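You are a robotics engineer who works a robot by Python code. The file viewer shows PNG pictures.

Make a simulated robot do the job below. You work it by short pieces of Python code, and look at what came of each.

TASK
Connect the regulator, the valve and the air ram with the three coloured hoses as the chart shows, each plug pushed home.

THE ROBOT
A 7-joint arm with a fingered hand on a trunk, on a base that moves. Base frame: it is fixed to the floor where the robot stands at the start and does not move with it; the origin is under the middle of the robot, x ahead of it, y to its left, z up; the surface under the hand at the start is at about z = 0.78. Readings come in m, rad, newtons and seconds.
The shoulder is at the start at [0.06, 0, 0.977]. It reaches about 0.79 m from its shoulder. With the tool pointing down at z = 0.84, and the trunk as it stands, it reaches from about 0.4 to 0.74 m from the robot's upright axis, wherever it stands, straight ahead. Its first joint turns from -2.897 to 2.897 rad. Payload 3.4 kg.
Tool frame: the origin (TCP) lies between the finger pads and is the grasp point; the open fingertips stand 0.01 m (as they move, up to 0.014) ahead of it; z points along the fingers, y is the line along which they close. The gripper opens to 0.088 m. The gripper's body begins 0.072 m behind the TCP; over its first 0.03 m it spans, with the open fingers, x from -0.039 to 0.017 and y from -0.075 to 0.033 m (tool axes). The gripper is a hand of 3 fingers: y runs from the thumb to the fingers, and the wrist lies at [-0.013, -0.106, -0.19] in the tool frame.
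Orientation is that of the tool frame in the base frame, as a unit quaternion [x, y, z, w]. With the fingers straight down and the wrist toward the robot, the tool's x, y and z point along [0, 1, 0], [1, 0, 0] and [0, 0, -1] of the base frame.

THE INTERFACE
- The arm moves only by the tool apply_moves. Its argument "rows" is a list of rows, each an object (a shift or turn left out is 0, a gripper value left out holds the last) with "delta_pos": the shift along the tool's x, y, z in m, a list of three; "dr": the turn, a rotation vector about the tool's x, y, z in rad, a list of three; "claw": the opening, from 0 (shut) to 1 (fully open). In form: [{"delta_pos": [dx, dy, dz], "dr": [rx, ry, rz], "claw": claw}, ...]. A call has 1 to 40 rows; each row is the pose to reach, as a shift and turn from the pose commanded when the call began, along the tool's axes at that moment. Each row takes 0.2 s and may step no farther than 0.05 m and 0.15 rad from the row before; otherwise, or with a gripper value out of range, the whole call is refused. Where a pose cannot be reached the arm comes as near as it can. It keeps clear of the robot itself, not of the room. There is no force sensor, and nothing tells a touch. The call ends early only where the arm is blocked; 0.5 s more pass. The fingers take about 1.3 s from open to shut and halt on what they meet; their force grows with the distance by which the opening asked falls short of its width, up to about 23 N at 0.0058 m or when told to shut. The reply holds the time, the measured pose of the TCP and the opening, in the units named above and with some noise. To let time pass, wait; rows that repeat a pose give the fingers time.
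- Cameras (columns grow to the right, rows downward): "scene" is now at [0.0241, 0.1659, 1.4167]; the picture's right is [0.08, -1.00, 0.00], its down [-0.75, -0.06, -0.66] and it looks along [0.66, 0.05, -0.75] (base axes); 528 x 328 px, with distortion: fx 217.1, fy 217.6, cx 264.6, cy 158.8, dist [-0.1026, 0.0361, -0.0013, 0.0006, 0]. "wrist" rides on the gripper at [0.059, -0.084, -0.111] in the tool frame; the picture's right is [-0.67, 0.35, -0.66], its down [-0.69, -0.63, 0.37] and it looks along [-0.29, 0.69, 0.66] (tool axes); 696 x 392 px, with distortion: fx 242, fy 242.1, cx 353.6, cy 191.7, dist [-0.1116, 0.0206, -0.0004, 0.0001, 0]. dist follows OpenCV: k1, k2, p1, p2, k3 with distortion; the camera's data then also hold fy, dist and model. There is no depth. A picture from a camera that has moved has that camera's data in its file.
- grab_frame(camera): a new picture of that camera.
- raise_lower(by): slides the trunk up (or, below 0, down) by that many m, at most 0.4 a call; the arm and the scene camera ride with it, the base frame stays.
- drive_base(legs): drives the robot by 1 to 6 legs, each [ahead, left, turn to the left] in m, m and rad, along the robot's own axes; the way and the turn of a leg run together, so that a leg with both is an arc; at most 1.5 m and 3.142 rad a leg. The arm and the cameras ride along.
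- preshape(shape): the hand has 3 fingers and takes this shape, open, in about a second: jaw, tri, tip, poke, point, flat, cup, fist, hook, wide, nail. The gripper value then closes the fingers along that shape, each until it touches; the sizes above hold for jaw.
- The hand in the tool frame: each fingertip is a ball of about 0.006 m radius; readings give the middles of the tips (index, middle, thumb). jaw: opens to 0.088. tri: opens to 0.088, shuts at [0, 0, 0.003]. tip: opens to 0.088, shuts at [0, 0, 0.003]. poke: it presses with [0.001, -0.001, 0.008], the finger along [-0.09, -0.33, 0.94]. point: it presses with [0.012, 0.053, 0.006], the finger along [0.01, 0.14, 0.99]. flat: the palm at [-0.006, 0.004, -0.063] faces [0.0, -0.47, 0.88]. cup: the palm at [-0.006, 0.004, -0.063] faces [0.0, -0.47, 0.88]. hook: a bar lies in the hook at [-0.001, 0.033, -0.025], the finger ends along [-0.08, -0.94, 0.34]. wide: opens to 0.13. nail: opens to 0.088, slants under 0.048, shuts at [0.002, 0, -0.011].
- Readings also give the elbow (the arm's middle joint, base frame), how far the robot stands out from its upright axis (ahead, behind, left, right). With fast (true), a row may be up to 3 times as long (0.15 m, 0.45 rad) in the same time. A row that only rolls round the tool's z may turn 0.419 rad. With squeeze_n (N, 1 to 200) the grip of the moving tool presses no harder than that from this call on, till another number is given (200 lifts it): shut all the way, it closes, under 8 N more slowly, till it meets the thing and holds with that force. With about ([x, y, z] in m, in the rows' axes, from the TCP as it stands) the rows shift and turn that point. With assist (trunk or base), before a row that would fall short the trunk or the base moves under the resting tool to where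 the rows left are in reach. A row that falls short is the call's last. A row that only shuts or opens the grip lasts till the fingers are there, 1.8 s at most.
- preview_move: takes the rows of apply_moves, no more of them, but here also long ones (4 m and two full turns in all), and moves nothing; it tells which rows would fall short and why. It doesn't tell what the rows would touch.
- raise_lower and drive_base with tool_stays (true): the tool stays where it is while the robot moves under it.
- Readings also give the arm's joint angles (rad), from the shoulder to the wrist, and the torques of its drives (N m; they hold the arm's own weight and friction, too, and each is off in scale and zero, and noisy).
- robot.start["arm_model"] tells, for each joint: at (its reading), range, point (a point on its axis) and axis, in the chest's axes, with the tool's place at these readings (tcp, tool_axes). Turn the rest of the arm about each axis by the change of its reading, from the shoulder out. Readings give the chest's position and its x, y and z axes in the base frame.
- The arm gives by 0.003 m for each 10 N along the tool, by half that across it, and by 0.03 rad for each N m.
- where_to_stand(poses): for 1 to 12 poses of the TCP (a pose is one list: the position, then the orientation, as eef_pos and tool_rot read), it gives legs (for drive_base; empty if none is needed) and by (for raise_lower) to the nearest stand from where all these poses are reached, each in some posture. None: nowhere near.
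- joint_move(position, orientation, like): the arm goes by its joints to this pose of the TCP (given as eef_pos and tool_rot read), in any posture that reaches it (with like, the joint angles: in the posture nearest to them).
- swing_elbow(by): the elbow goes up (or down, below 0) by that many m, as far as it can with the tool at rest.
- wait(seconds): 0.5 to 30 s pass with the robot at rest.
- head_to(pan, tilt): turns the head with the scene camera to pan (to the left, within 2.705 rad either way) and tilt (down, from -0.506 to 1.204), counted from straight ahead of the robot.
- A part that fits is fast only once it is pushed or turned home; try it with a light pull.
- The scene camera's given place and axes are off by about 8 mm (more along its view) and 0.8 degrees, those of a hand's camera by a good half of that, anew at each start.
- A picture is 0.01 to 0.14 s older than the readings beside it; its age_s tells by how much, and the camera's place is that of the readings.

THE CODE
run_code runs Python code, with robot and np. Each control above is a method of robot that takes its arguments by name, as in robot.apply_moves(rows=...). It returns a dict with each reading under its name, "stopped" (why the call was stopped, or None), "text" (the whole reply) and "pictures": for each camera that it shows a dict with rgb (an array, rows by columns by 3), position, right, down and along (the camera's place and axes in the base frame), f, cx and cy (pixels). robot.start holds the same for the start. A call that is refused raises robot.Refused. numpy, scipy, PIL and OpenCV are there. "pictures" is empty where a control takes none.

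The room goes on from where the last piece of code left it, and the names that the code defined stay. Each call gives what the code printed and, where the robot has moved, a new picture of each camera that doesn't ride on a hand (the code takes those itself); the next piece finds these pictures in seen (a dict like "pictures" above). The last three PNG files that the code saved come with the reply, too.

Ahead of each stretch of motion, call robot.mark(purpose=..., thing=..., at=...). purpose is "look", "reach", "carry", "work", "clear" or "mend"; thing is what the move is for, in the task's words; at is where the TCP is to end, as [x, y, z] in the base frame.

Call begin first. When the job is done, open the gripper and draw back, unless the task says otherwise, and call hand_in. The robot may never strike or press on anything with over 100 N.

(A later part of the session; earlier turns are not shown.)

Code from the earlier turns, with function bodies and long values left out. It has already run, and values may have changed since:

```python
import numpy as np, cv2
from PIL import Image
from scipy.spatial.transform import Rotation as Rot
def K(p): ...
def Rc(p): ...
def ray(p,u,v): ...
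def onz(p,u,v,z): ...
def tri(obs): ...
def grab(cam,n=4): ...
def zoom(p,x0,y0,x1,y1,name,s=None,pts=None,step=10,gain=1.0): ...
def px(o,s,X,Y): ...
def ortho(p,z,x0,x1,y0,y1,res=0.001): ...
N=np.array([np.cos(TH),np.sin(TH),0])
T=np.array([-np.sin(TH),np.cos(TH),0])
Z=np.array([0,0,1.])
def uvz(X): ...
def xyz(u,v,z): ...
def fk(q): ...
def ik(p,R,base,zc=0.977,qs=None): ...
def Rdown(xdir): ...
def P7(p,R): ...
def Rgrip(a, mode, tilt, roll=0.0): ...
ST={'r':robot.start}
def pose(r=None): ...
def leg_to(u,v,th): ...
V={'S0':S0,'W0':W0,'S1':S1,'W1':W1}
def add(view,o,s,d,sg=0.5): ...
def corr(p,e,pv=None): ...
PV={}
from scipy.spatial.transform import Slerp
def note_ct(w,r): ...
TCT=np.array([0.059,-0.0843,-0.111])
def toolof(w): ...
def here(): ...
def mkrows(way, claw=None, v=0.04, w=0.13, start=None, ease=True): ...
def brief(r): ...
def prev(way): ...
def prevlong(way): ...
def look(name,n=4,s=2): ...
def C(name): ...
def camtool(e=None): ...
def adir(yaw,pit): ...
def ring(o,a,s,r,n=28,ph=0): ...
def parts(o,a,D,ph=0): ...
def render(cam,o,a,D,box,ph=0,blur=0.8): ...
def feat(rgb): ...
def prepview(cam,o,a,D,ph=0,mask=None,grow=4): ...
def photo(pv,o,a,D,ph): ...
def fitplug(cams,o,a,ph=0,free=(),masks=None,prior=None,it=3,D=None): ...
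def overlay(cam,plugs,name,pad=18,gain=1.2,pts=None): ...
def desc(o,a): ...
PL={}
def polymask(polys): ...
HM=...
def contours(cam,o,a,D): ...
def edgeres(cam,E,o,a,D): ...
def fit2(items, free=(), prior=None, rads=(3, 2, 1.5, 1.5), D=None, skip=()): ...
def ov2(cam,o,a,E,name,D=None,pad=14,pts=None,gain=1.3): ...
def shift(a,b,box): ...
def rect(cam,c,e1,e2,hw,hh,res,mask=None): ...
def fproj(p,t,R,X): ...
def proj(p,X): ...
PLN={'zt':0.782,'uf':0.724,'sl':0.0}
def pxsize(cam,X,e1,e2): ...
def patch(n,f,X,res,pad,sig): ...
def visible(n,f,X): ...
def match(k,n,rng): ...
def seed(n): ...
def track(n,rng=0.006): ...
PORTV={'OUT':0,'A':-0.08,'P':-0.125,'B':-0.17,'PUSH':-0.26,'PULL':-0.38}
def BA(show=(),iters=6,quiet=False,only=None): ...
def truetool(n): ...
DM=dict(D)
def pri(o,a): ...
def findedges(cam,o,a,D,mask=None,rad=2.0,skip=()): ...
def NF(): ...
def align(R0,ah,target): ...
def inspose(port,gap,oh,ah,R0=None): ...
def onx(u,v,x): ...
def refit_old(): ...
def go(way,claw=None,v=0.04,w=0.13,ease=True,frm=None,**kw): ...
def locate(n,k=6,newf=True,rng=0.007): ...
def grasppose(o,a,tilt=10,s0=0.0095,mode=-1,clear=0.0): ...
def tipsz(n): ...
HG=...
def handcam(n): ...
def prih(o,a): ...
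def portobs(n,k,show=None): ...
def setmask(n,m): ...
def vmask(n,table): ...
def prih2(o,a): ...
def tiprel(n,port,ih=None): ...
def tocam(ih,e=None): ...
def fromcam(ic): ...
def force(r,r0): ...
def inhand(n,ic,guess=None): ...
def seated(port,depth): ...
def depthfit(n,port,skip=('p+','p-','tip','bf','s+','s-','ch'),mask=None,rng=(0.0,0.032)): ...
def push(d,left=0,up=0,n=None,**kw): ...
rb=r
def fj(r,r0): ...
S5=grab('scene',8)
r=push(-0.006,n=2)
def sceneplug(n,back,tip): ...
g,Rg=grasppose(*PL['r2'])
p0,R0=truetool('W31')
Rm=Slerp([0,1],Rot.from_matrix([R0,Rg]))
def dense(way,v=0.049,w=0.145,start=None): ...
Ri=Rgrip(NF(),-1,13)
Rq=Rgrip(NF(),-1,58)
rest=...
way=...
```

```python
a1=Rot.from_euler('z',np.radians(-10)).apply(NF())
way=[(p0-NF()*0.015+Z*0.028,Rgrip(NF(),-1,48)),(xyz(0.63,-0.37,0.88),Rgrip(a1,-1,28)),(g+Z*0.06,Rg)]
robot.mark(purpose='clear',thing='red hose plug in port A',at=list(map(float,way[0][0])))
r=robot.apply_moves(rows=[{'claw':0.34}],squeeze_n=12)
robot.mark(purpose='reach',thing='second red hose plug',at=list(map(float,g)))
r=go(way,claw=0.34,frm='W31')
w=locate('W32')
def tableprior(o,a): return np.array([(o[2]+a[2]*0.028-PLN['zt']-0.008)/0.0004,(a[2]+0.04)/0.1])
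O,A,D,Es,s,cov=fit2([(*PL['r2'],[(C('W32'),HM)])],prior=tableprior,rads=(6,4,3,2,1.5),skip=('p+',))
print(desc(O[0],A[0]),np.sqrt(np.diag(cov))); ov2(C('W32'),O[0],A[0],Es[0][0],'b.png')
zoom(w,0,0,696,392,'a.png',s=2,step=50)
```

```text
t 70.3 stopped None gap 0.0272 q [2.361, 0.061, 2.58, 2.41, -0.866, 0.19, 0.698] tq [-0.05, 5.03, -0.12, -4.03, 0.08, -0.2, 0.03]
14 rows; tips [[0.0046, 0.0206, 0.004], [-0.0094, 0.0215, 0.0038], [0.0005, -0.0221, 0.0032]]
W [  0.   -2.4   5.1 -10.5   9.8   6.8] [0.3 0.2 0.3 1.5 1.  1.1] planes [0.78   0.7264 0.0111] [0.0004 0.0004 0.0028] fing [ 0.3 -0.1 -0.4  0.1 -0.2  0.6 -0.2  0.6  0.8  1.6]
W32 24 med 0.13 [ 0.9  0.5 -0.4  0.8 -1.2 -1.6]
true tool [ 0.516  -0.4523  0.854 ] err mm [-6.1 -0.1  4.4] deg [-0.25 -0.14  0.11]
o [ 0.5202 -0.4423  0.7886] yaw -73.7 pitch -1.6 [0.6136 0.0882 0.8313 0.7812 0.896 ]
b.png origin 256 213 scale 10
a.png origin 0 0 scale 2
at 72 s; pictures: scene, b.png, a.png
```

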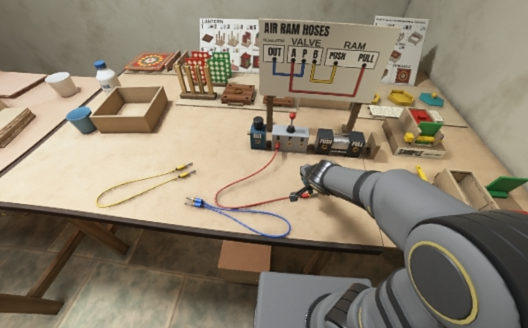

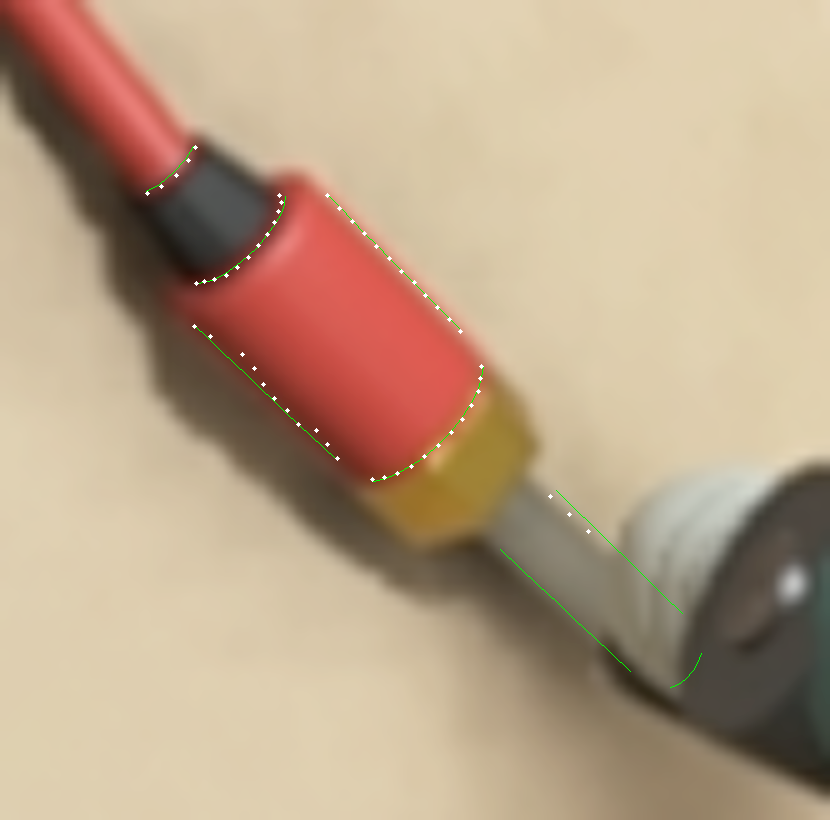

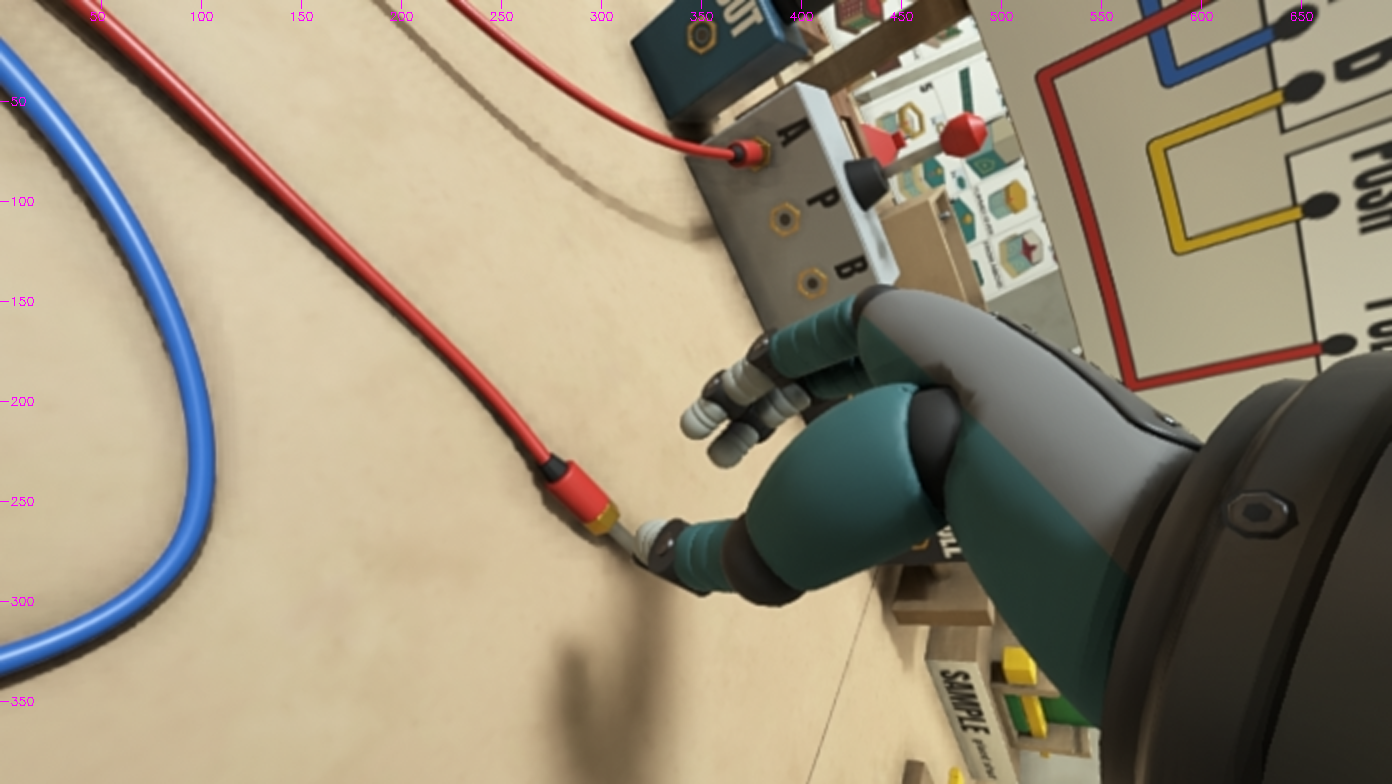

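```python
PL['r2']=(O[0],A[0]); portobs('W32','OUT');portobs('W32','P');portobs('W32','B'); BA(only=['W32'],show=list(PORTV))
depthfit('W32','A',skip=('p+','p-','tip'))
g,Rg=grasppose(*PL['r2'],clear=0.0005); print(uvz(g), ST['r']['elbow'])
rest=[(g,Rg),(g+Z*0.04,Rg),(xyz(0.64,-0.646,0.83),Ri),(xyz(0.697,-0.646,0.83),Ri),(xyz(0.69,-0.646,0.83),Rq),(xyz(0.725,-0.646,0.83),Rq)]
prevlong(rest)
```

```text
W32 OUT offset right/down mm [-0.06 -0.01]
W32 P offset right/down mm [-0.2  0.1]
W32 B offset right/down mm [0.19 0.07]
W [  0.   -2.4   5.2 -10.5   9.8   6.8] [0.3 0.2 0.3 1.5 0.9 1.1] planes [0.7801 0.7264 0.0113] [0.0004 0.0004 0.0027] fing [ 0.3 -0.1 -0.4  0.1 -0.2  0.6 -0.2  0.6  0.8  1.6]
W32 27 med 0.10 [ 0.9  0.5 -0.4  0.8 -1.3 -1.6]
OUT [ 0.7278 -0.2674  0.8303]
A [ 0.7271 -0.3475  0.8303]
P [ 0.7267 -0.3925  0.8303]
B [ 0.726  -0.4375  0.8303]
PUSH [ 0.7251 -0.5274  0.8303]
PULL [ 0.7236 -0.6475  0.8303]
W32 A edges 53 depth mm 29.0 rear off axis mm 0.8
[ 0.5227 -0.4509  0.7901] [0.3755, -0.4039, 1.2389]
every row is in reach
fingertips at the last pose, as now bent (base frame): [[0.921, -0.27, 0.821], [0.928, -0.267, 0.833], [0.94, -0.309, 0.826]]
at 73 s; pictures: scene
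```

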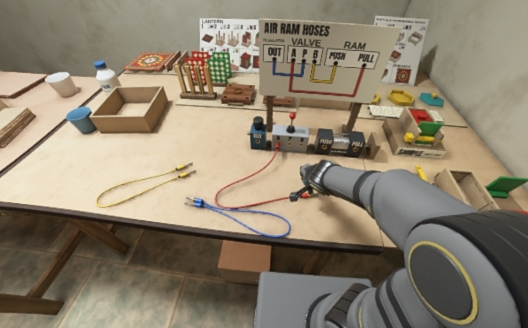

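```python
rb=ST['r']
g,Rg=grasppose(*PL['r2'],s0=0.009)
r=go([(g,Rg)],v=0.015,frm='W32')
w=locate('W33',newf=False); print('tip heights',tipsz('W33'))
O,A,D,Es,s,cov=fit2([(*PL['r2'],[(C('W32'),HM),(C('W33'),HM)])],prior=tableprior,rads=(3,2,1.5),skip=('p+',))
print(desc(O[0],A[0]),np.sqrt(np.diag(cov))); ov2(C('W33'),O[0],A[0],Es[0][1],'a.png',pad=25)
p,R=truetool('W33'); print(R.T@(O[0]-p),R.T@A[0])
```

```text
t 74.3 stopped None gap 0.0273 q [1.808, -0.433, 1.963, 2.417, -1.061, -0.265, 1.121] tq [0.01, 3.01, -1.33, -0.59, -0.06, 0.16, -0.05]
6 rows; tips [[0.0052, 0.0201, 0.0037], [-0.0094, 0.0215, 0.0038], [0.0005, -0.0221, 0.0032]]
W [  0.   -2.4   5.2 -10.4   9.9   6.8] [0.3 0.2 0.3 1.5 0.9 1.1] planes [0.7801 0.7264 0.0113] [0.0004 0.0004 0.0026] fing [ 0.3 -0.1 -0.4  0.1 -0.2  0.6 -0.2  0.6  0.8  1.6]
W33 22 med 0.13 [ 0.1  0.3  0.1  1.1 -1.5 -0.6]
true tool [ 0.5235 -0.4501  0.7906] err mm [0.9 0.4 1. ] deg [ 0.35 -0.27  0.16]
tip heights [6.2, 8.6, 7.2]
o [ 0.5201 -0.4423  0.7888] yaw -73.3 pitch -1.7 [0.2989 0.0551 0.3205 0.4584 0.411 ]
a.png origin 298 196 scale 7
[ 0.0087 -0.001   0.0004] [-0.9802  0.003   0.1979]
at 76 s; pictures: scene, a.png
```

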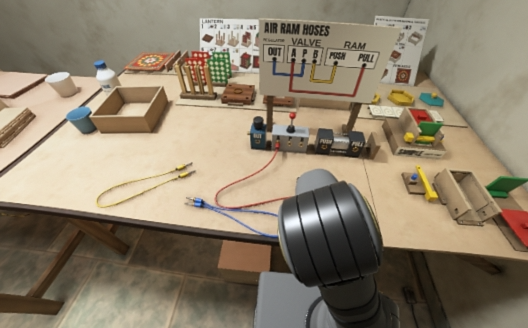

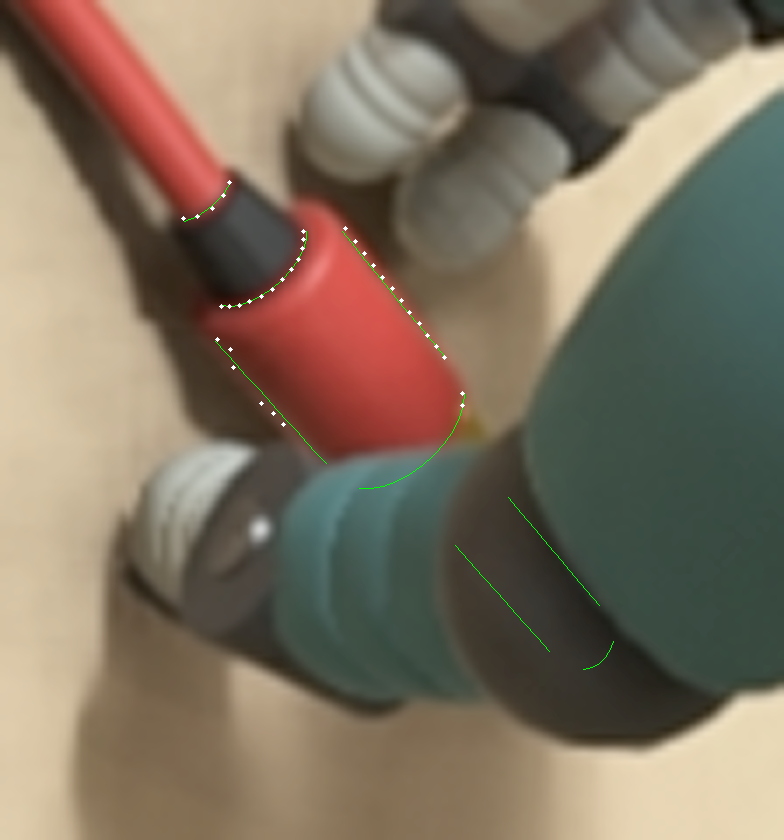

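```python
PL['r2']=(O[0],A[0]); p,R=truetool('W33'); IHpre=(R.T@(O[0]-p),R.T@A[0])
r=robot.apply_moves(rows=[{'claw':0.0}],squeeze_n=12); ST['r']=r; brief(r); print(r['fingertips'])
w=locate('W34',k=8,newf=False); print('tip heights',tipsz('W34'))
def fithand(n,ih0,man=(),ypr=0.0,sa=0.025,sp=0.001,s0=0.01,ay=-0.01,mask=None):
    c=handcam(n); c['man']=list(man); z0=(ih0[0]+ih0[1]*s0)[2]
    def pr(o,a): return np.array([((o+a*s0)[2]-z0)/sp,((o+a*s0)[1]-ypr)/sp,(a[2]-ih0[1][2])/sa,(a[1]-ay)/sa])
    a0=np.array([ih0[1][0],ay,ih0[1][2]]); o0=ih0[0]*[1,0,1]+np.array([0,ypr-ay*s0,0])
    O,A,D,Es,s,cov=fit2([(o0,a0,[(c,HG if mask is None else mask)])],prior=pr,rads=(4,3,2,1.5),skip=('p+','p-','tip','bf')+(('s+','s-') if man else ()))
    print(O[0],A[0],'tip',O[0]+A[0]*DM['L'],np.sqrt(np.diag(cov)).round(2)); ov2(c,O[0],A[0],Es[0][0],'a.png',gain=1.5); return O[0],A[0]
IH=fithand('W34',IHpre,ypr=-0.0005)
zoom(w,362,272,397,300,'b.png',s=28,step=5,gain=1.3)
```

```text
t 79.9 stopped None gap 0.0081 q [1.806, -0.431, 1.963, 2.414, -1.061, -0.265, 1.121] tq [0.42, 2.93, -1.03, 1.51, -0.37, 0.76, -0.14]
[[0.0054, 0.0174, 0.0051], [-0.0092, 0.0114, 0.0047], [-0.0002, -0.0125, 0.0032]]
W [  0.1  -2.4   5.2 -10.6   9.8   7. ] [0.3 0.2 0.3 1.5 0.9 1.1] planes [0.7801 0.7264 0.0117] [0.0004 0.0004 0.0026] fing [ 0.3 -0.2 -0.4  0.1 -0.2  0.5 -0.2  0.6  0.8  1.6]
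W34 22 med 0.10 [ 0.7 -1.3 -0.3  0.3  1.6  0.2]
true tool [ 0.5247 -0.4495  0.7918] err mm [2.1 1.  2.2] deg [ 0.44 -0.41  0.17]
tip heights [6.0, 8.8, 8.5]
[ 0.0091 -0.0008  0.0001] [-0.9796 -0.0034  0.2009] tip [-0.0479 -0.001   0.0118] [0.45 0.61 0.83 0.73 1.09]
a.png origin 309 206 scale 8
b.png origin 362 272 scale 28
at 80 s; pictures: scene, a.png, b.png
```

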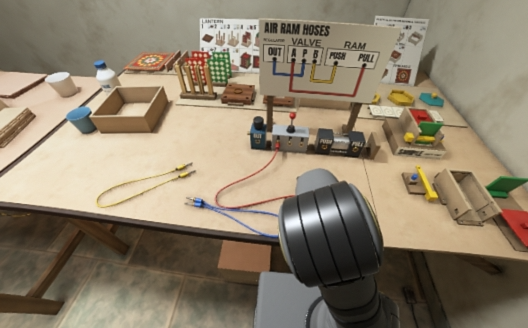

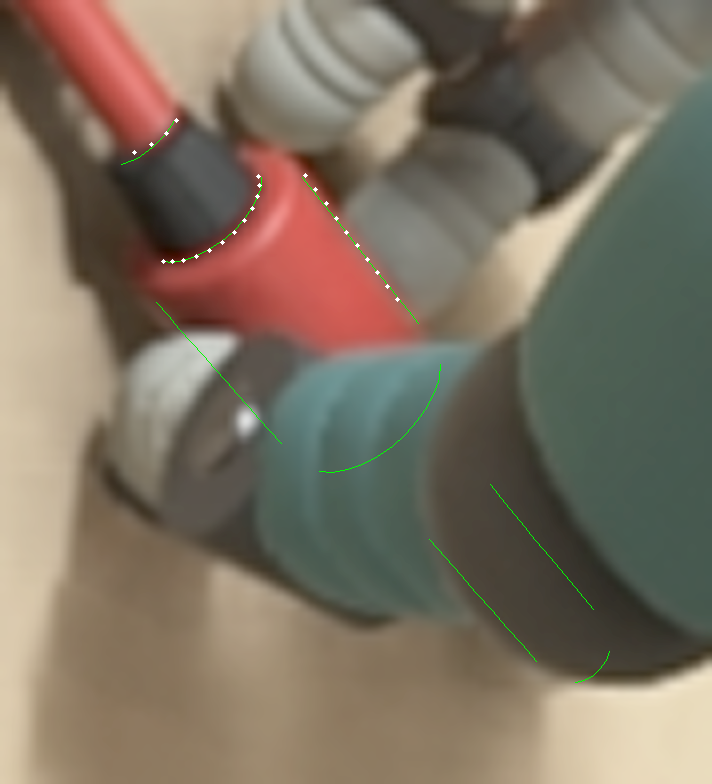

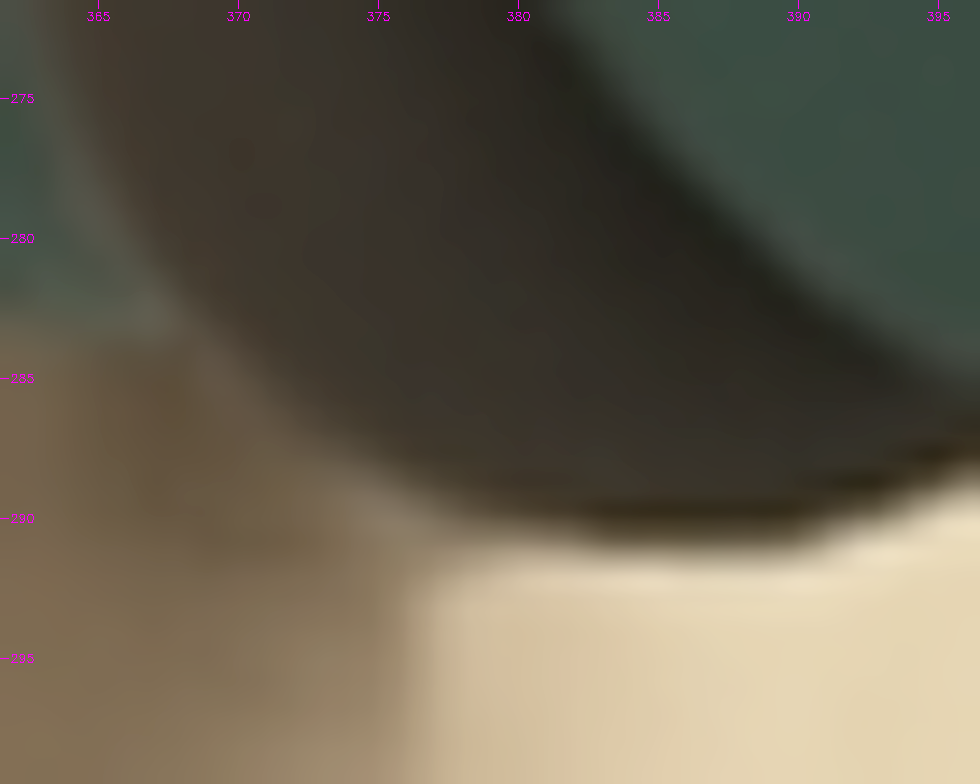

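```python
pi_,Ri=inspose('PULL',0.03,*IH,R0=Rgrip(N,-1,12))
robot.mark(purpose='carry',thing='second red hose plug to ram port PULL',at=list(map(float,pi_)))
p,R=truetool('W34')
r=robot.apply_moves(rows=[{'delta_pos':list(map(float,R.T@(Z*h)))} for h in(0.0015,0.003,0.0045,0.007,0.013,0.022,0.033)]); ST['r']=r; brief(r); print(r['fingertips']); ST.pop('tgt',None)
w=locate('W35',k=8,newf=False)
IH=fithand('W35',IHpre,ypr=-0.0005)
zoom(w,362,272,397,300,'b.png',s=28,step=5,gain=1.3)
```

```text
t 82.7 stopped None gap 0.0094 q [2.171, -0.096, 2.356, 2.407, -1.148, 0.03, 1.012] tq [-0.05, 4.38, -0.62, -3.63, 0.06, -0.25, 0.11]
[[0.0051, 0.0089, 0.0022], [-0.0091, 0.0092, 0.0025], [0.0005, -0.0138, 0.0024]]
W [  0.   -2.4   5.2 -10.6   9.9   7. ] [0.3 0.2 0.3 1.4 0.9 1. ] planes [0.78   0.7264 0.0116] [0.0004 0.0004 0.0026] fing [ 0.3 -0.1 -0.4  0.1 -0.2  0.6 -0.2  0.6  0.8  1.6]
W35 21 med 0.08 [-0.3 -0.1  0.9  2.2 -1.5 -0.7]
[ 0.0086 -0.0016  0.0005] [-0.9797  0.0002  0.2003] tip [-0.0484 -0.0016  0.0122] [0.49 0.67 0.9  0.76 1.11]
a.png origin 309 208 scale 8
b.png origin 362 272 scale 28
at 83 s; pictures: scene, a.png, b.png
```

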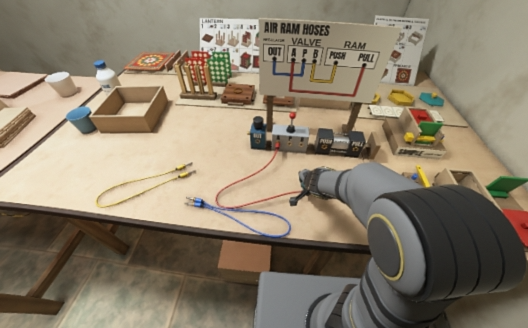

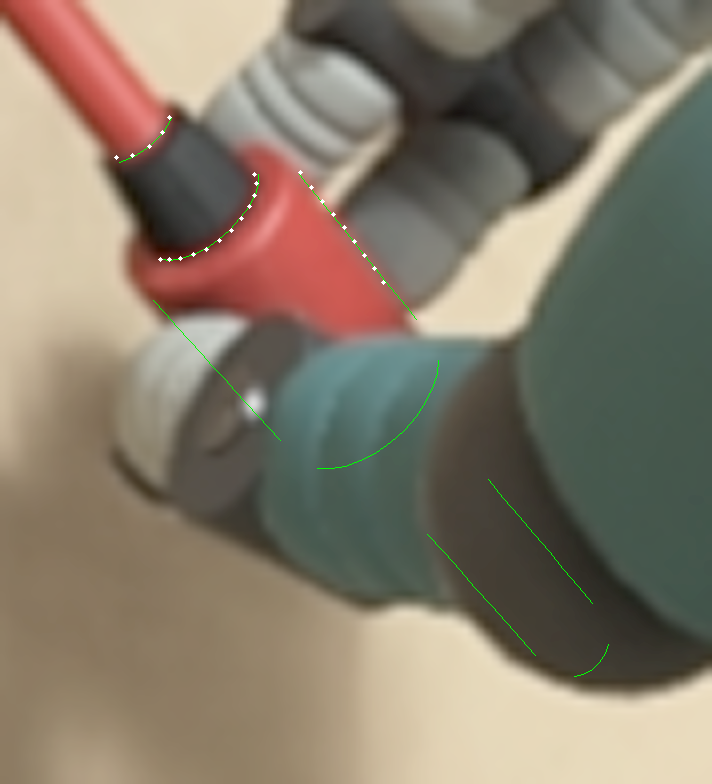

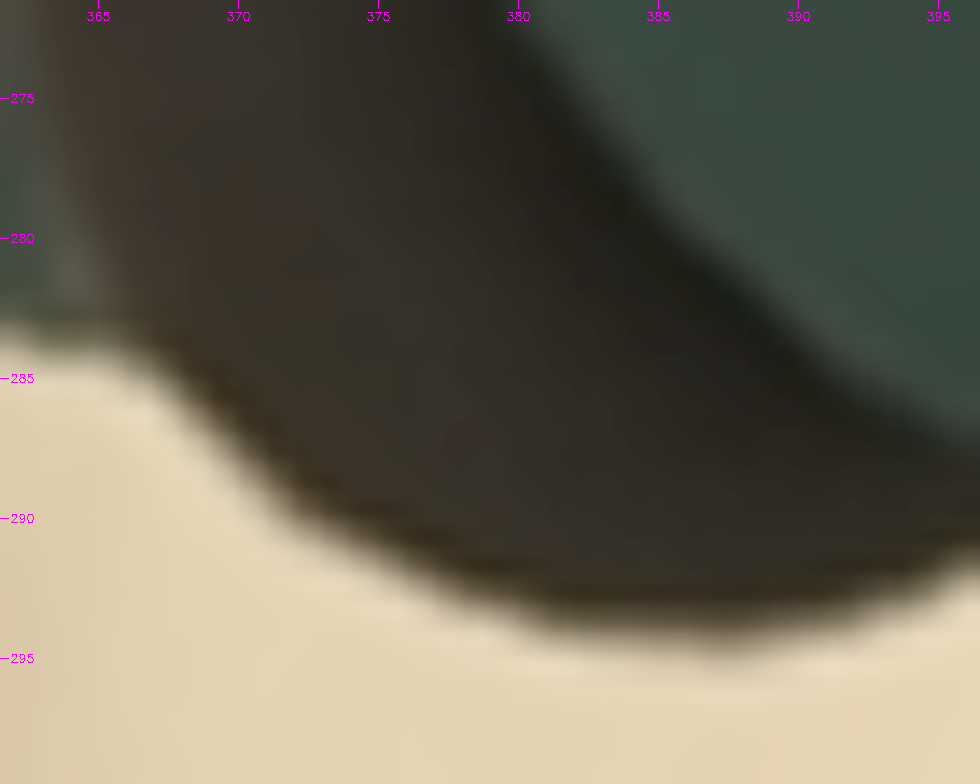

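```python
IH=fithand('W35',IHpre,ypr=-0.0026,ay=0.005,sa=0.02); IC=tocam(IH)
pi_,Ri=inspose('PULL',0.035,*IH,R0=Rgrip(N,-1,12)); print(uvz(pi_))
p0,R0=truetool('W35'); Rm=Slerp([0,1],Rot.from_matrix([R0,Ri]))
way=[(xyz(0.575,-0.57,0.845),Rm(0.5).as_matrix()),(pi_,Ri)]
rows=mkrows(way,v=0.025,w=0.1,start=(p0,R0)); t=robot.preview_move(rows=rows)['text']; print(t)
if t.startswith('every'):
    r=go(way,v=0.025,w=0.1,frm='W35')
    w=locate('W36',k=8); portobs('W36','PULL'); BA(only=['W36'],show=['PULL'])
    zoom(w,0,0,696,392,'c.png',s=2,step=50)
    zoom(w,305,200,425,345,'b.png',s=7,gain=1.6)
```

```text
[ 0.0091 -0.0022 -0.0003] [-0.9784  0.005   0.2065] tip [-0.0479 -0.0019  0.0117] [0.48 0.66 0.9  0.63 0.96]
a.png origin 309 208 scale 8
[ 0.6393 -0.6444  0.8319]
would fall short: row 12, 13 (row 12: joint 1, 2, 6 at its end (1 is at the shoulder); short by 0.013 m and 0.087 rad; another posture of the arm reaches the last pose; with assist the robot looks for a place from which the rows are in reach)
fingertips at the last pose, as now bent (base frame): [[0.841, -0.315, 0.828], [0.853, -0.31, 0.83], [0.854, -0.335, 0.828]]
at 83 s; pictures: scene, a.png
```

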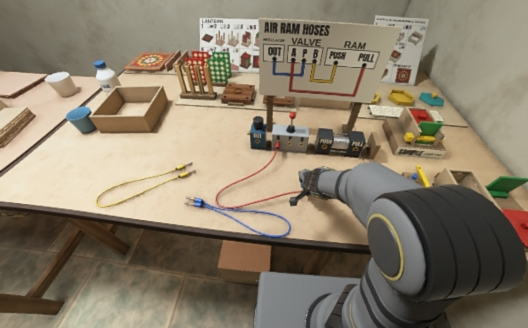

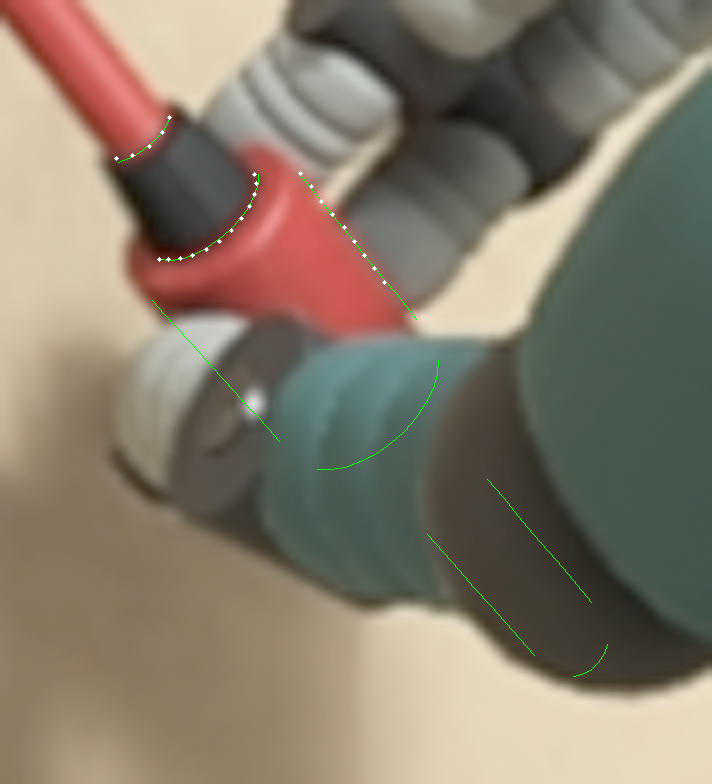

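```python
r=ST['r']; qc=np.array(r['joint angles']); ch=np.array(r['chest position']); Rch=np.array(r['chest axes']).T; base=(ch[0],ch[1],np.arctan2(Rch[1,0],Rch[0,0]))
def simj(qa,qb,n=10):
    for t in np.linspace(0,1,n+1):
        p,R,pts=fk(qa+(qb-qa)*t); P=Rch@p+ch; R=Rch@R; tip=P+R@(IH[0]+IH[1]*DM['L']); print('%.1f'%t,uvz(P).round(3),'tip',uvz(tip).round(3),'cam',uvz(P+R@TCT).round(3),'elbow',uvz(Rch@pts[3]+ch).round(2))
for tgt,qs in (((xyz(0.545,-0.50,0.86),Rm(0.12).as_matrix()),[0.3,0.1,0.3,2.3,-0.8,0.4,0.5]),(way[0],[0.5,0.6,0.4,1.9,-0.4,0.7,-0.6]),((pi_+Z*0.02,Ri),[0.6,1.1,0.4,1.0,0.1,1.1,-1.9])):
    q,e=ik(*tgt,base,ch[2],np.array(qs)); print(q.round(2),e); simj(qc,q,6)
```

```text
[ 0.38  0.01  0.34  2.31  0.72  0.22 -1.19] 0.00011995301615645617
0.0 [ 0.524 -0.451  0.821] tip [ 0.537 -0.498  0.817] cam [ 0.422 -0.4    0.92 ] elbow [ 0.2  -0.49  1.23]
0.2 [ 0.533 -0.469  0.836] tip [ 0.545 -0.517  0.835] cam [ 0.429 -0.414  0.931] elbow [ 0.19 -0.49  1.23]
0.3 [ 0.537 -0.483  0.848] tip [ 0.549 -0.531  0.848] cam [ 0.432 -0.426  0.94 ] elbow [ 0.19 -0.5   1.24]
0.5 [ 0.538 -0.493  0.854] tip [ 0.55  -0.54   0.855] cam [ 0.433 -0.437  0.949] elbow [ 0.18 -0.5   1.24]
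0.7 [ 0.538 -0.498  0.857] tip [ 0.552 -0.545  0.857] cam [ 0.433 -0.447  0.955] elbow [ 0.18 -0.51  1.24]
0.8 [ 0.54  -0.499  0.859] tip [ 0.556 -0.546  0.857] cam [ 0.434 -0.456  0.958] elbow [ 0.19 -0.52  1.24]
1.0 [ 0.545 -0.5    0.86 ] tip [ 0.564 -0.545  0.857] cam [ 0.436 -0.465  0.959] elbow [ 0.19 -0.52  1.24]
[ 1.44  0.74  1.3   2.01 -0.29  0.5  -1.12] 1.4392279671742537e-05
0.0 [ 0.524 -0.451  0.821] tip [ 0.537 -0.498  0.817] cam [ 0.422 -0.4    0.92 ] elbow [ 0.2  -0.49  1.23]
0.2 [ 0.556 -0.474  0.874] tip [ 0.571 -0.52   0.875] cam [ 0.44  -0.424  0.958] elbow [ 0.18 -0.52  1.24]
0.3 [ 0.572 -0.502  0.91 ] tip [ 0.59  -0.548  0.914] cam [ 0.451 -0.456  0.987] elbow [ 0.17 -0.56  1.23]
0.5 [ 0.58  -0.53   0.924] tip [ 0.601 -0.575  0.929] cam [ 0.456 -0.492  1.001] elbow [ 0.17 -0.6   1.23]
0.7 [ 0.582 -0.554  0.916] tip [ 0.608 -0.596  0.92 ] cam [ 0.458 -0.528  0.999] elbow [ 0.18 -0.63  1.21]
0.8 [ 0.581 -0.568  0.888] tip [ 0.613 -0.606  0.889] cam [ 0.46  -0.562  0.979] elbow [ 0.19 -0.66  1.19]
1.0 [ 0.575 -0.57   0.845] tip [ 0.613 -0.601  0.843] cam [ 0.461 -0.59   0.943] elbow [ 0.21 -0.69  1.16]
[ 0.8   0.89  0.57  1.14  0.24  1.28 -2.1 ] 3.989437199559723e-06
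0.0 [ 0.524 -0.451  0.821] tip [ 0.537 -0.498  0.817] cam [ 0.422 -0.4    0.92 ] elbow [ 0.2  -0.49  1.23]
0.2 [ 0.591 -0.499  0.923] tip [ 0.604 -0.546  0.929] cam [ 0.473 -0.438  0.996] elbow [ 0.18 -0.53  1.24]
0.3 [ 0.613 -0.559  0.982] tip [ 0.628 -0.605  0.991] cam [ 0.494 -0.498  1.053] elbow [ 0.18 -0.57  1.23]
0.5 [ 0.618 -0.611  0.988] tip [ 0.641 -0.655  0.994] cam [ 0.502 -0.567  1.074] elbow [ 0.2  -0.62  1.21]
0.7 [ 0.622 -0.643  0.955] tip [ 0.656 -0.679  0.956] cam [ 0.511 -0.635  1.058] elbow [ 0.23 -0.65  1.19]
0.8 [ 0.629 -0.653  0.905] tip [ 0.673 -0.675  0.901] cam [ 0.529 -0.691  1.011] elbow [ 0.27 -0.66  1.16]
1.0 [ 0.639 -0.644  0.852] tip [ 0.689 -0.647  0.851] cam [ 0.557 -0.727  0.949] elbow [ 0.32 -0.66  1.12]
at 83 s; pictures: none, as the robot has not moved
```

```python
tgt=(xyz(0.56,-0.53,0.85),Rm(0.3).as_matrix()); q,e=ik(*tgt,base,ch[2],np.array([0.4,0.3,0.3,2.2,0.3,0.5,-1.0])); print(q.round(2),e); simj(qc,q,5)
pq=P7(*tgt)
r=robot.joint_move(position=pq[:3],orientation=pq[3:],like=list(map(float,q))); ST['r']=r; brief(r); print(r['fingertips'])
way=[(pi_,Ri)]
t=robot.preview_move(rows=mkrows(way,v=0.025,w=0.1))['text']; print(t)
prevlong([(pi_,Ri),(pi_+NF()*0.055,Ri),(xyz(0.69,-0.646,0.83),Rq),(xyz(0.725,-0.646,0.83),Rq)])
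if t.startswith('every'):
    r=go(way,v=0.025,w=0.1)
    w=locate('W36',k=8); portobs('W36','PULL'); BA(only=['W36'],show=['PULL'])
    zoom(w,0,0,696,392,'c.png',s=2,step=50)
    zoom(w,305,200,425,345,'b.png',s=7,gain=1.6)
```

```text
[ 0.61  0.15  0.42  2.2   0.94  0.4  -1.74] 2.9397364689632757e-05
0.0 [ 0.524 -0.451  0.821] tip [ 0.537 -0.498  0.817] cam [ 0.422 -0.4    0.92 ] elbow [ 0.2  -0.49  1.23]
0.2 [ 0.539 -0.486  0.847] tip [ 0.552 -0.534  0.848] cam [ 0.434 -0.428  0.939] elbow [ 0.19 -0.5   1.24]
0.4 [ 0.541 -0.511  0.857] tip [ 0.555 -0.558  0.859] cam [ 0.437 -0.454  0.952] elbow [ 0.19 -0.52  1.24]
0.6 [ 0.539 -0.522  0.857] tip [ 0.557 -0.568  0.857] cam [ 0.436 -0.477  0.959] elbow [ 0.19 -0.53  1.24]
0.8 [ 0.543 -0.525  0.852] tip [ 0.567 -0.568  0.849] cam [ 0.438 -0.498  0.957] elbow [ 0.2  -0.54  1.23]
1.0 [ 0.56 -0.53  0.85] tip [ 0.589 -0.57   0.847] cam [ 0.445 -0.521  0.948] elbow [ 0.22 -0.54  1.23]
Traceback (most recent call last):
  File "code70", line 4, in <module>
    r=robot.joint_move(position=pq[:3],orientation=pq[3:],like=list(map(float,q))); ST['r']=r; brief(r); print(r['fingertips'])
Refused: it found no way there; nothing moved
at 83 s; pictures: scene
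```

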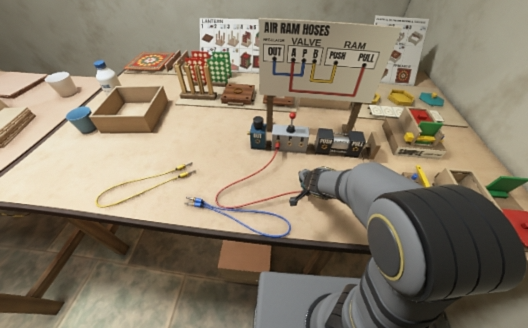

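```python
def tryway(way,v=0.03,w=0.12):
    rows=mkrows(way,v=v,w=w,start=(p0,R0))
    return len(rows),robot.preview_move(rows=rows[:40])['text'].split('\n')[0][:150]
end=[(pi_,Ri),(pi_+NF()*0.055,Ri)]
for nm,wy in {'straight':[],'up':[(p0+Z*0.04,Rm(0.1).as_matrix())],'fwd':[(xyz(0.60,-0.48,0.85),Rm(0.15).as_matrix())],'turnfirst':[(xyz(0.56,-0.47,0.85),Rm(0.6).as_matrix())],'turnfirst2':[(xyz(0.60,-0.50,0.85),Rm(0.8).as_matrix())],'right':[(xyz(0.54,-0.56,0.85),Rm(0.2).as_matrix())],'up2':[(xyz(0.56,-0.52,0.89),Rm(0.4).as_matrix())]}.items():
    print(nm,tryway(wy+end))
```

```text
straight (13, 'would fall short: row 10, 11, 12, 13 (row 10: joint 1, 2, 6 at its end (1 is at the shoulder); short by 0.009 m and 0.035 rad; another posture of the ')
up (14, 'every row is in reach')
fwd (14, 'would fall short: row 11, 12, 13, 14 (row 11: joint 1 at its end (1 is at the shoulder); short by 0.008 m and 0.052 rad; another posture of the arm re')
turnfirst (18, 'would fall short: row 15, 16, 17, 18 (row 15: joint 1 at its end (1 is at the shoulder); short by 0.023 m and 0.052 rad; another posture of the arm re')
turnfirst2 (19, 'would fall short: row 16, 17, 18, 19 (row 16: joint 1, 2, 6 at its end (1 is at the shoulder); short by 0.024 m and 0.052 rad; another posture of the ')
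right (15, 'would fall short: row 12, 13, 14, 15 (row 12: joint 1, 2, 6 at its end (1 is at the shoulder); short by 0.011 m and 0.07 rad; another posture of the a')
up2 (13, 'every row is in reach')
at 83 s; pictures: scene
```

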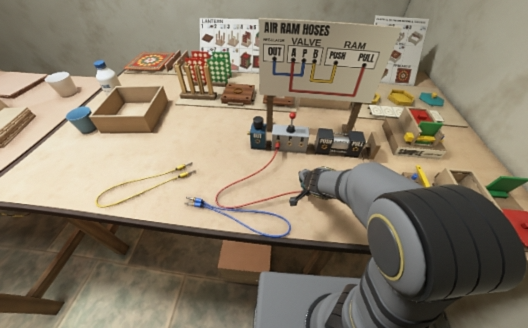

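```python
way=[(p0+Z*0.045+N*0.01-T*0.015,Rm(0.1).as_matrix()),(xyz(0.57,-0.54,0.875),Rm(0.45).as_matrix()),(pi_,Ri)]
t=tryway(way+[end[1]],v=0.025,w=0.1); print(t)
if t[1].startswith('every'):
    r=go(way,v=0.025,w=0.1,frm='W35')
    w=locate('W36',k=8); portobs('W36','PULL'); BA(only=['W36'],show=['PULL'])
    zoom(w,0,0,696,392,'c.png',s=2,step=50)
    zoom(w,305,200,425,345,'b.png',s=7,gain=1.6)
    prevlong([(pi_+NF()*0.055,Ri),(xyz(0.69,-0.646,0.83),Rq),(xyz(0.725,-0.646,0.83),Rq)])
```

```text
(16, 'every row is in reach')
t 86.7 stopped None gap 0.0098 q [1.016, 1.122, 1.051, 1.157, -0.237, 1.237, -1.876] tq [-0.08, -12.52, 4.33, -3.1, 0.46, -0.04, 0.04]
14 rows; tips [[0.0048, 0.0101, 0.0033], [-0.0091, 0.0092, 0.0025], [0.001, -0.0128, 0.0021]]
W [  0.   -2.4   5.1 -10.8  10.    7.2] [0.3 0.2 0.3 1.4 0.8 1. ] planes [0.7801 0.7263 0.0118] [0.0004 0.0003 0.002 ] fing [ 0.3 -0.1 -0.4  0.1 -0.2  0.6 -0.2  0.6  0.8  1.6]
W36 14 med 0.15 [ 0.4 -1.  -0.1  0.5 -0.3 -2.7]
true tool [ 0.6403 -0.6439  0.8311] err mm [ 1.   0.5 -0.7] deg [ 0.1  -0.16 -0.34]
W36 PULL offset right/down mm [ 0.09 -0.06]
W [  0.   -2.4   5.2 -10.8  10.    7.3] [0.3 0.2 0.3 1.4 0.8 1. ] planes [0.7801 0.7263 0.0118] [0.0004 0.0003 0.002 ] fing [ 0.3 -0.1 -0.4  0.1 -0.2  0.6 -0.2  0.6  0.8  1.6]
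W36 15 med 0.14 [ 0.4 -1.  -0.1  0.6 -0.3 -2.7]
PULL [ 0.7234 -0.6475  0.8303]
c.png origin 0 0 scale 2
b.png origin 305 200 scale 7
every row is in reach
fingertips at the last pose, as now bent (base frame): [[0.924, -0.28, 0.823], [0.93, -0.278, 0.836], [0.933, -0.301, 0.828]]
at 87 s; pictures: scene, c.png, b.png
```

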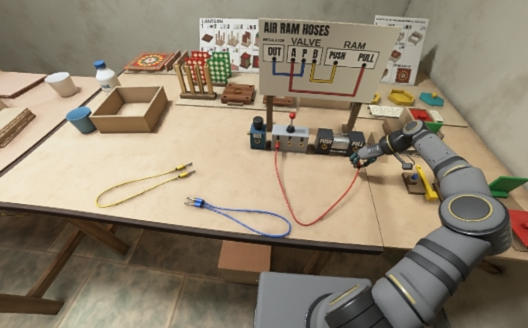

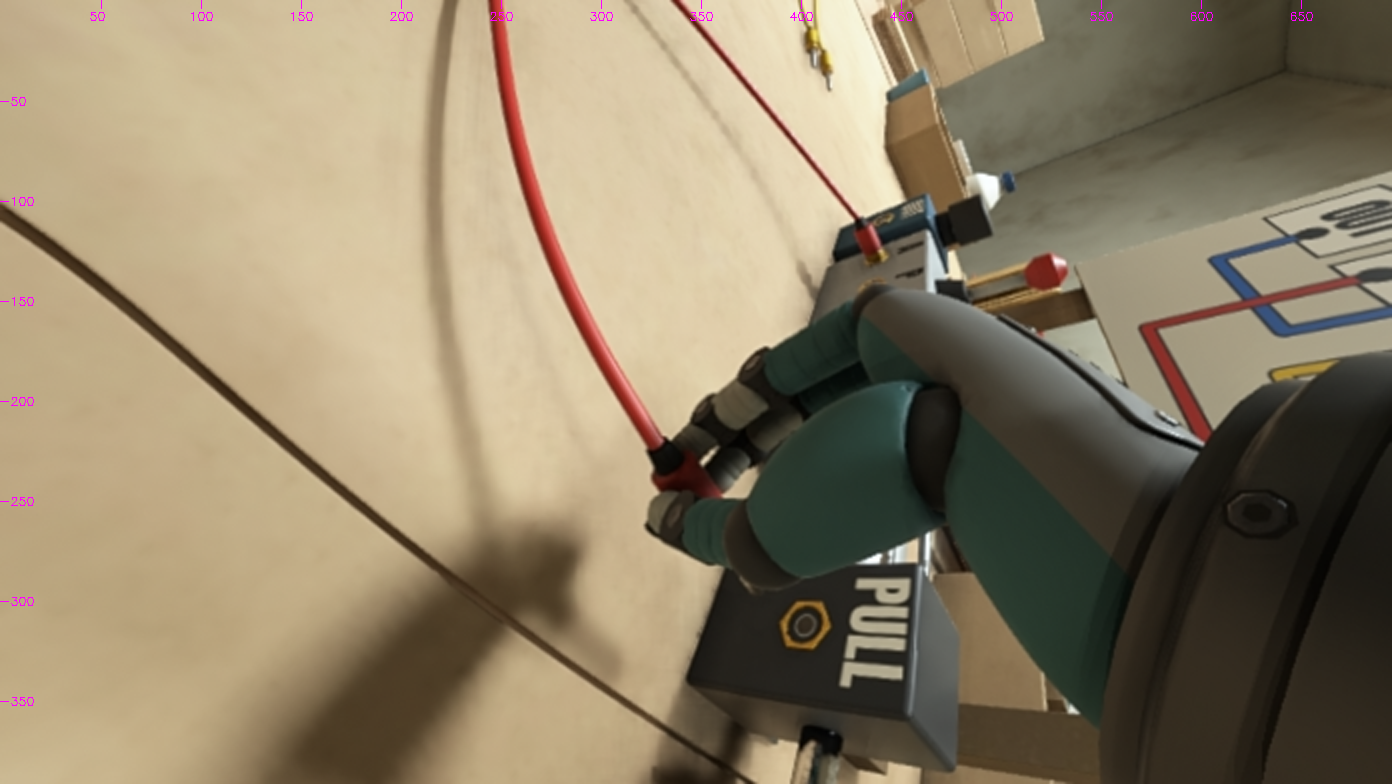

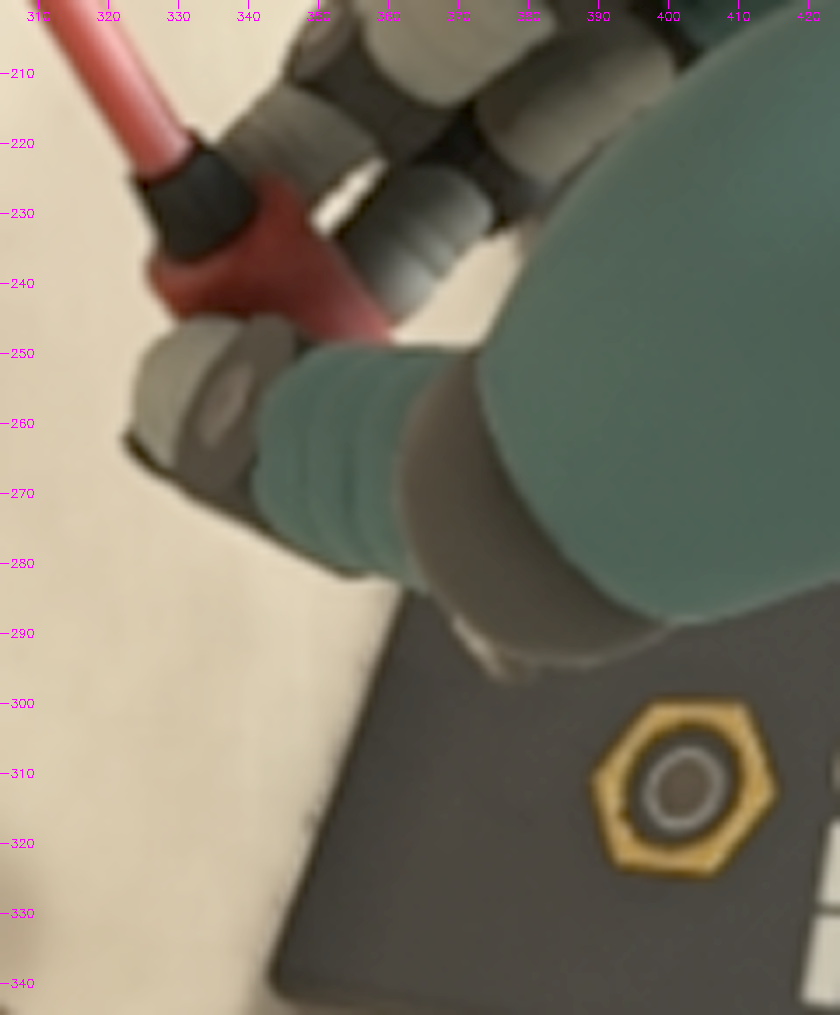

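```python
zoom(w,362,278,392,303,'b.png',s=30,step=5,gain=1.5)
zoom(V['W1'],320,290,440,392,'a.png',s=8)
zoom(V['S2'],385,100,470,210,'c.png',s=8)
```

```text
b.png origin 362 278 scale 30
a.png origin 320 290 scale 8
c.png origin 385 100 scale 8
at 87 s; pictures: b.png, a.png, c.png
```

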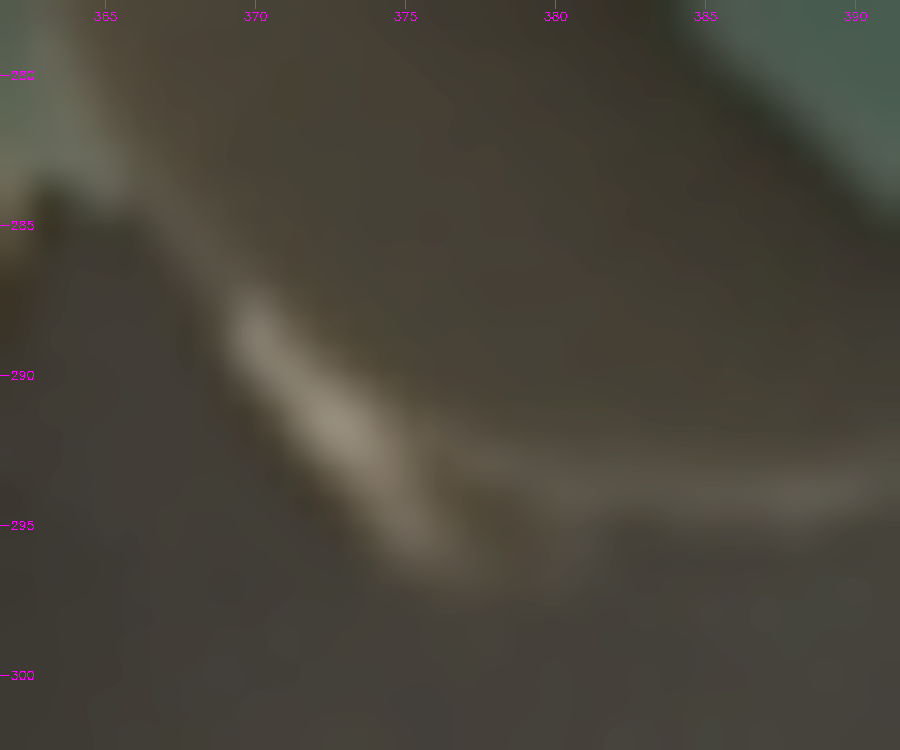

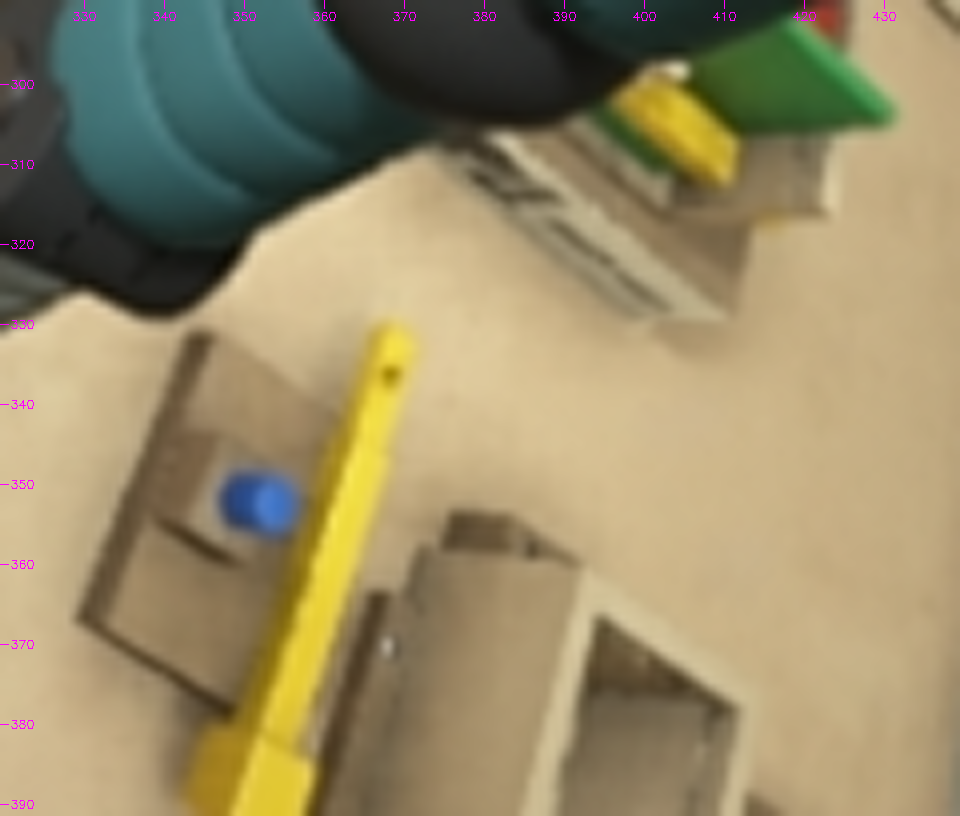

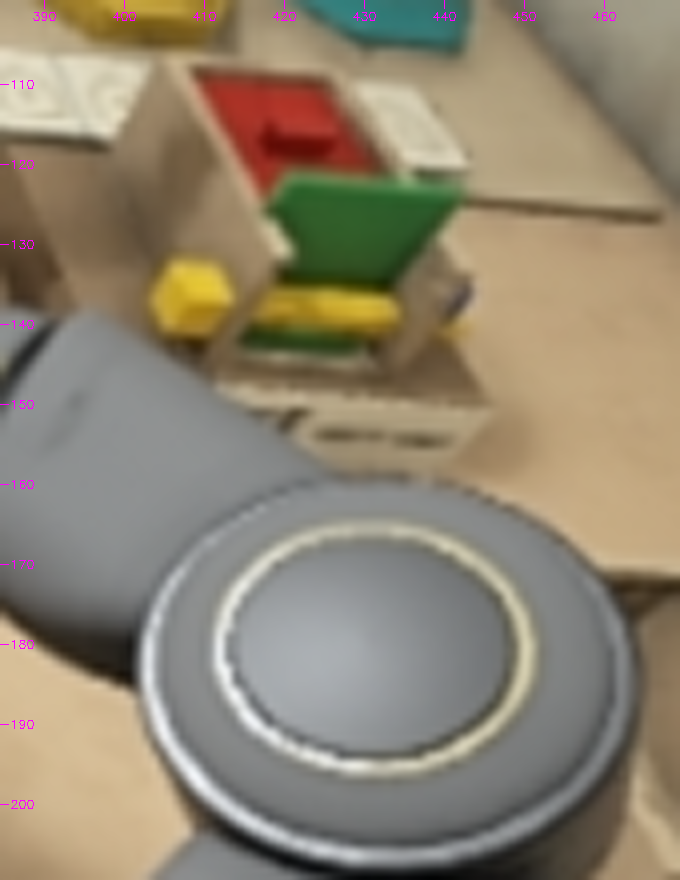

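```python
c1=C('W1'); print('toy base corners',[uvz(onz(c1,*px((320,290),8,*a),0.78)).round(3) for a in[(195,335),(78,620)]])
X,e=tri([(c1,*px((320,290),8,272,505)),(C('S1'),1243/3-.5,527/3-.5)]); print('blue pin top',uvz(X),e)
X,e=tri([(c1,*px((320,290),8,390,340)),(C('S1'),1256/3-.5,499/3-.5)]); print('yellow end',uvz(X),e)
print('sample front left',uvz(onz(C('S1'),1180/3,463/3,0.78)))
man=[('p+',(369.0,289.2)),('p+',(372.2,293.3)),('p+',(374.6,296.2)),('tip',(377.5,297.7)),('tip',(380.8,296.8))]
IH=fithand('W36',fromcam(IC),man=man,ypr=-0.0017,ay=-0.03,sa=0.04,sp=0.0007); IC=tocam(IH); tiprel('W36','PULL')
im,_=rect(C('W36'),xyz(0.665,-0.68,PLN['zt']),-T,-N,0.04,0.05,0.0002); Image.fromarray(np.clip((im-60)*1.8,0,255).astype(np.uint8)).save('b.png')
```

```text
toy base corners [array([ 0.656, -0.834,  0.78 ]), array([ 0.567, -0.832,  0.78 ])]
blue pin top [ 0.6105 -0.8407  0.8329] [0.0014, 0.0014]
yellow end [ 0.686  -0.8996  0.7989] [0.0018, 0.0018]
sample front left [ 0.759  -0.8323  0.78  ]
[ 0.0089 -0.0006 -0.0003] [-0.9733 -0.0999  0.2069] tip [-0.0477 -0.0064  0.0117] [0.32 0.43 0.6  0.21 0.32]
a.png origin 310 205 scale 8
tip - port (in,left,up) mm [-34.1  -4.3  -0.7] axis yaw,pitch deg [-6.3  0.1]
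at 87 s; pictures: a.png, b.png
```

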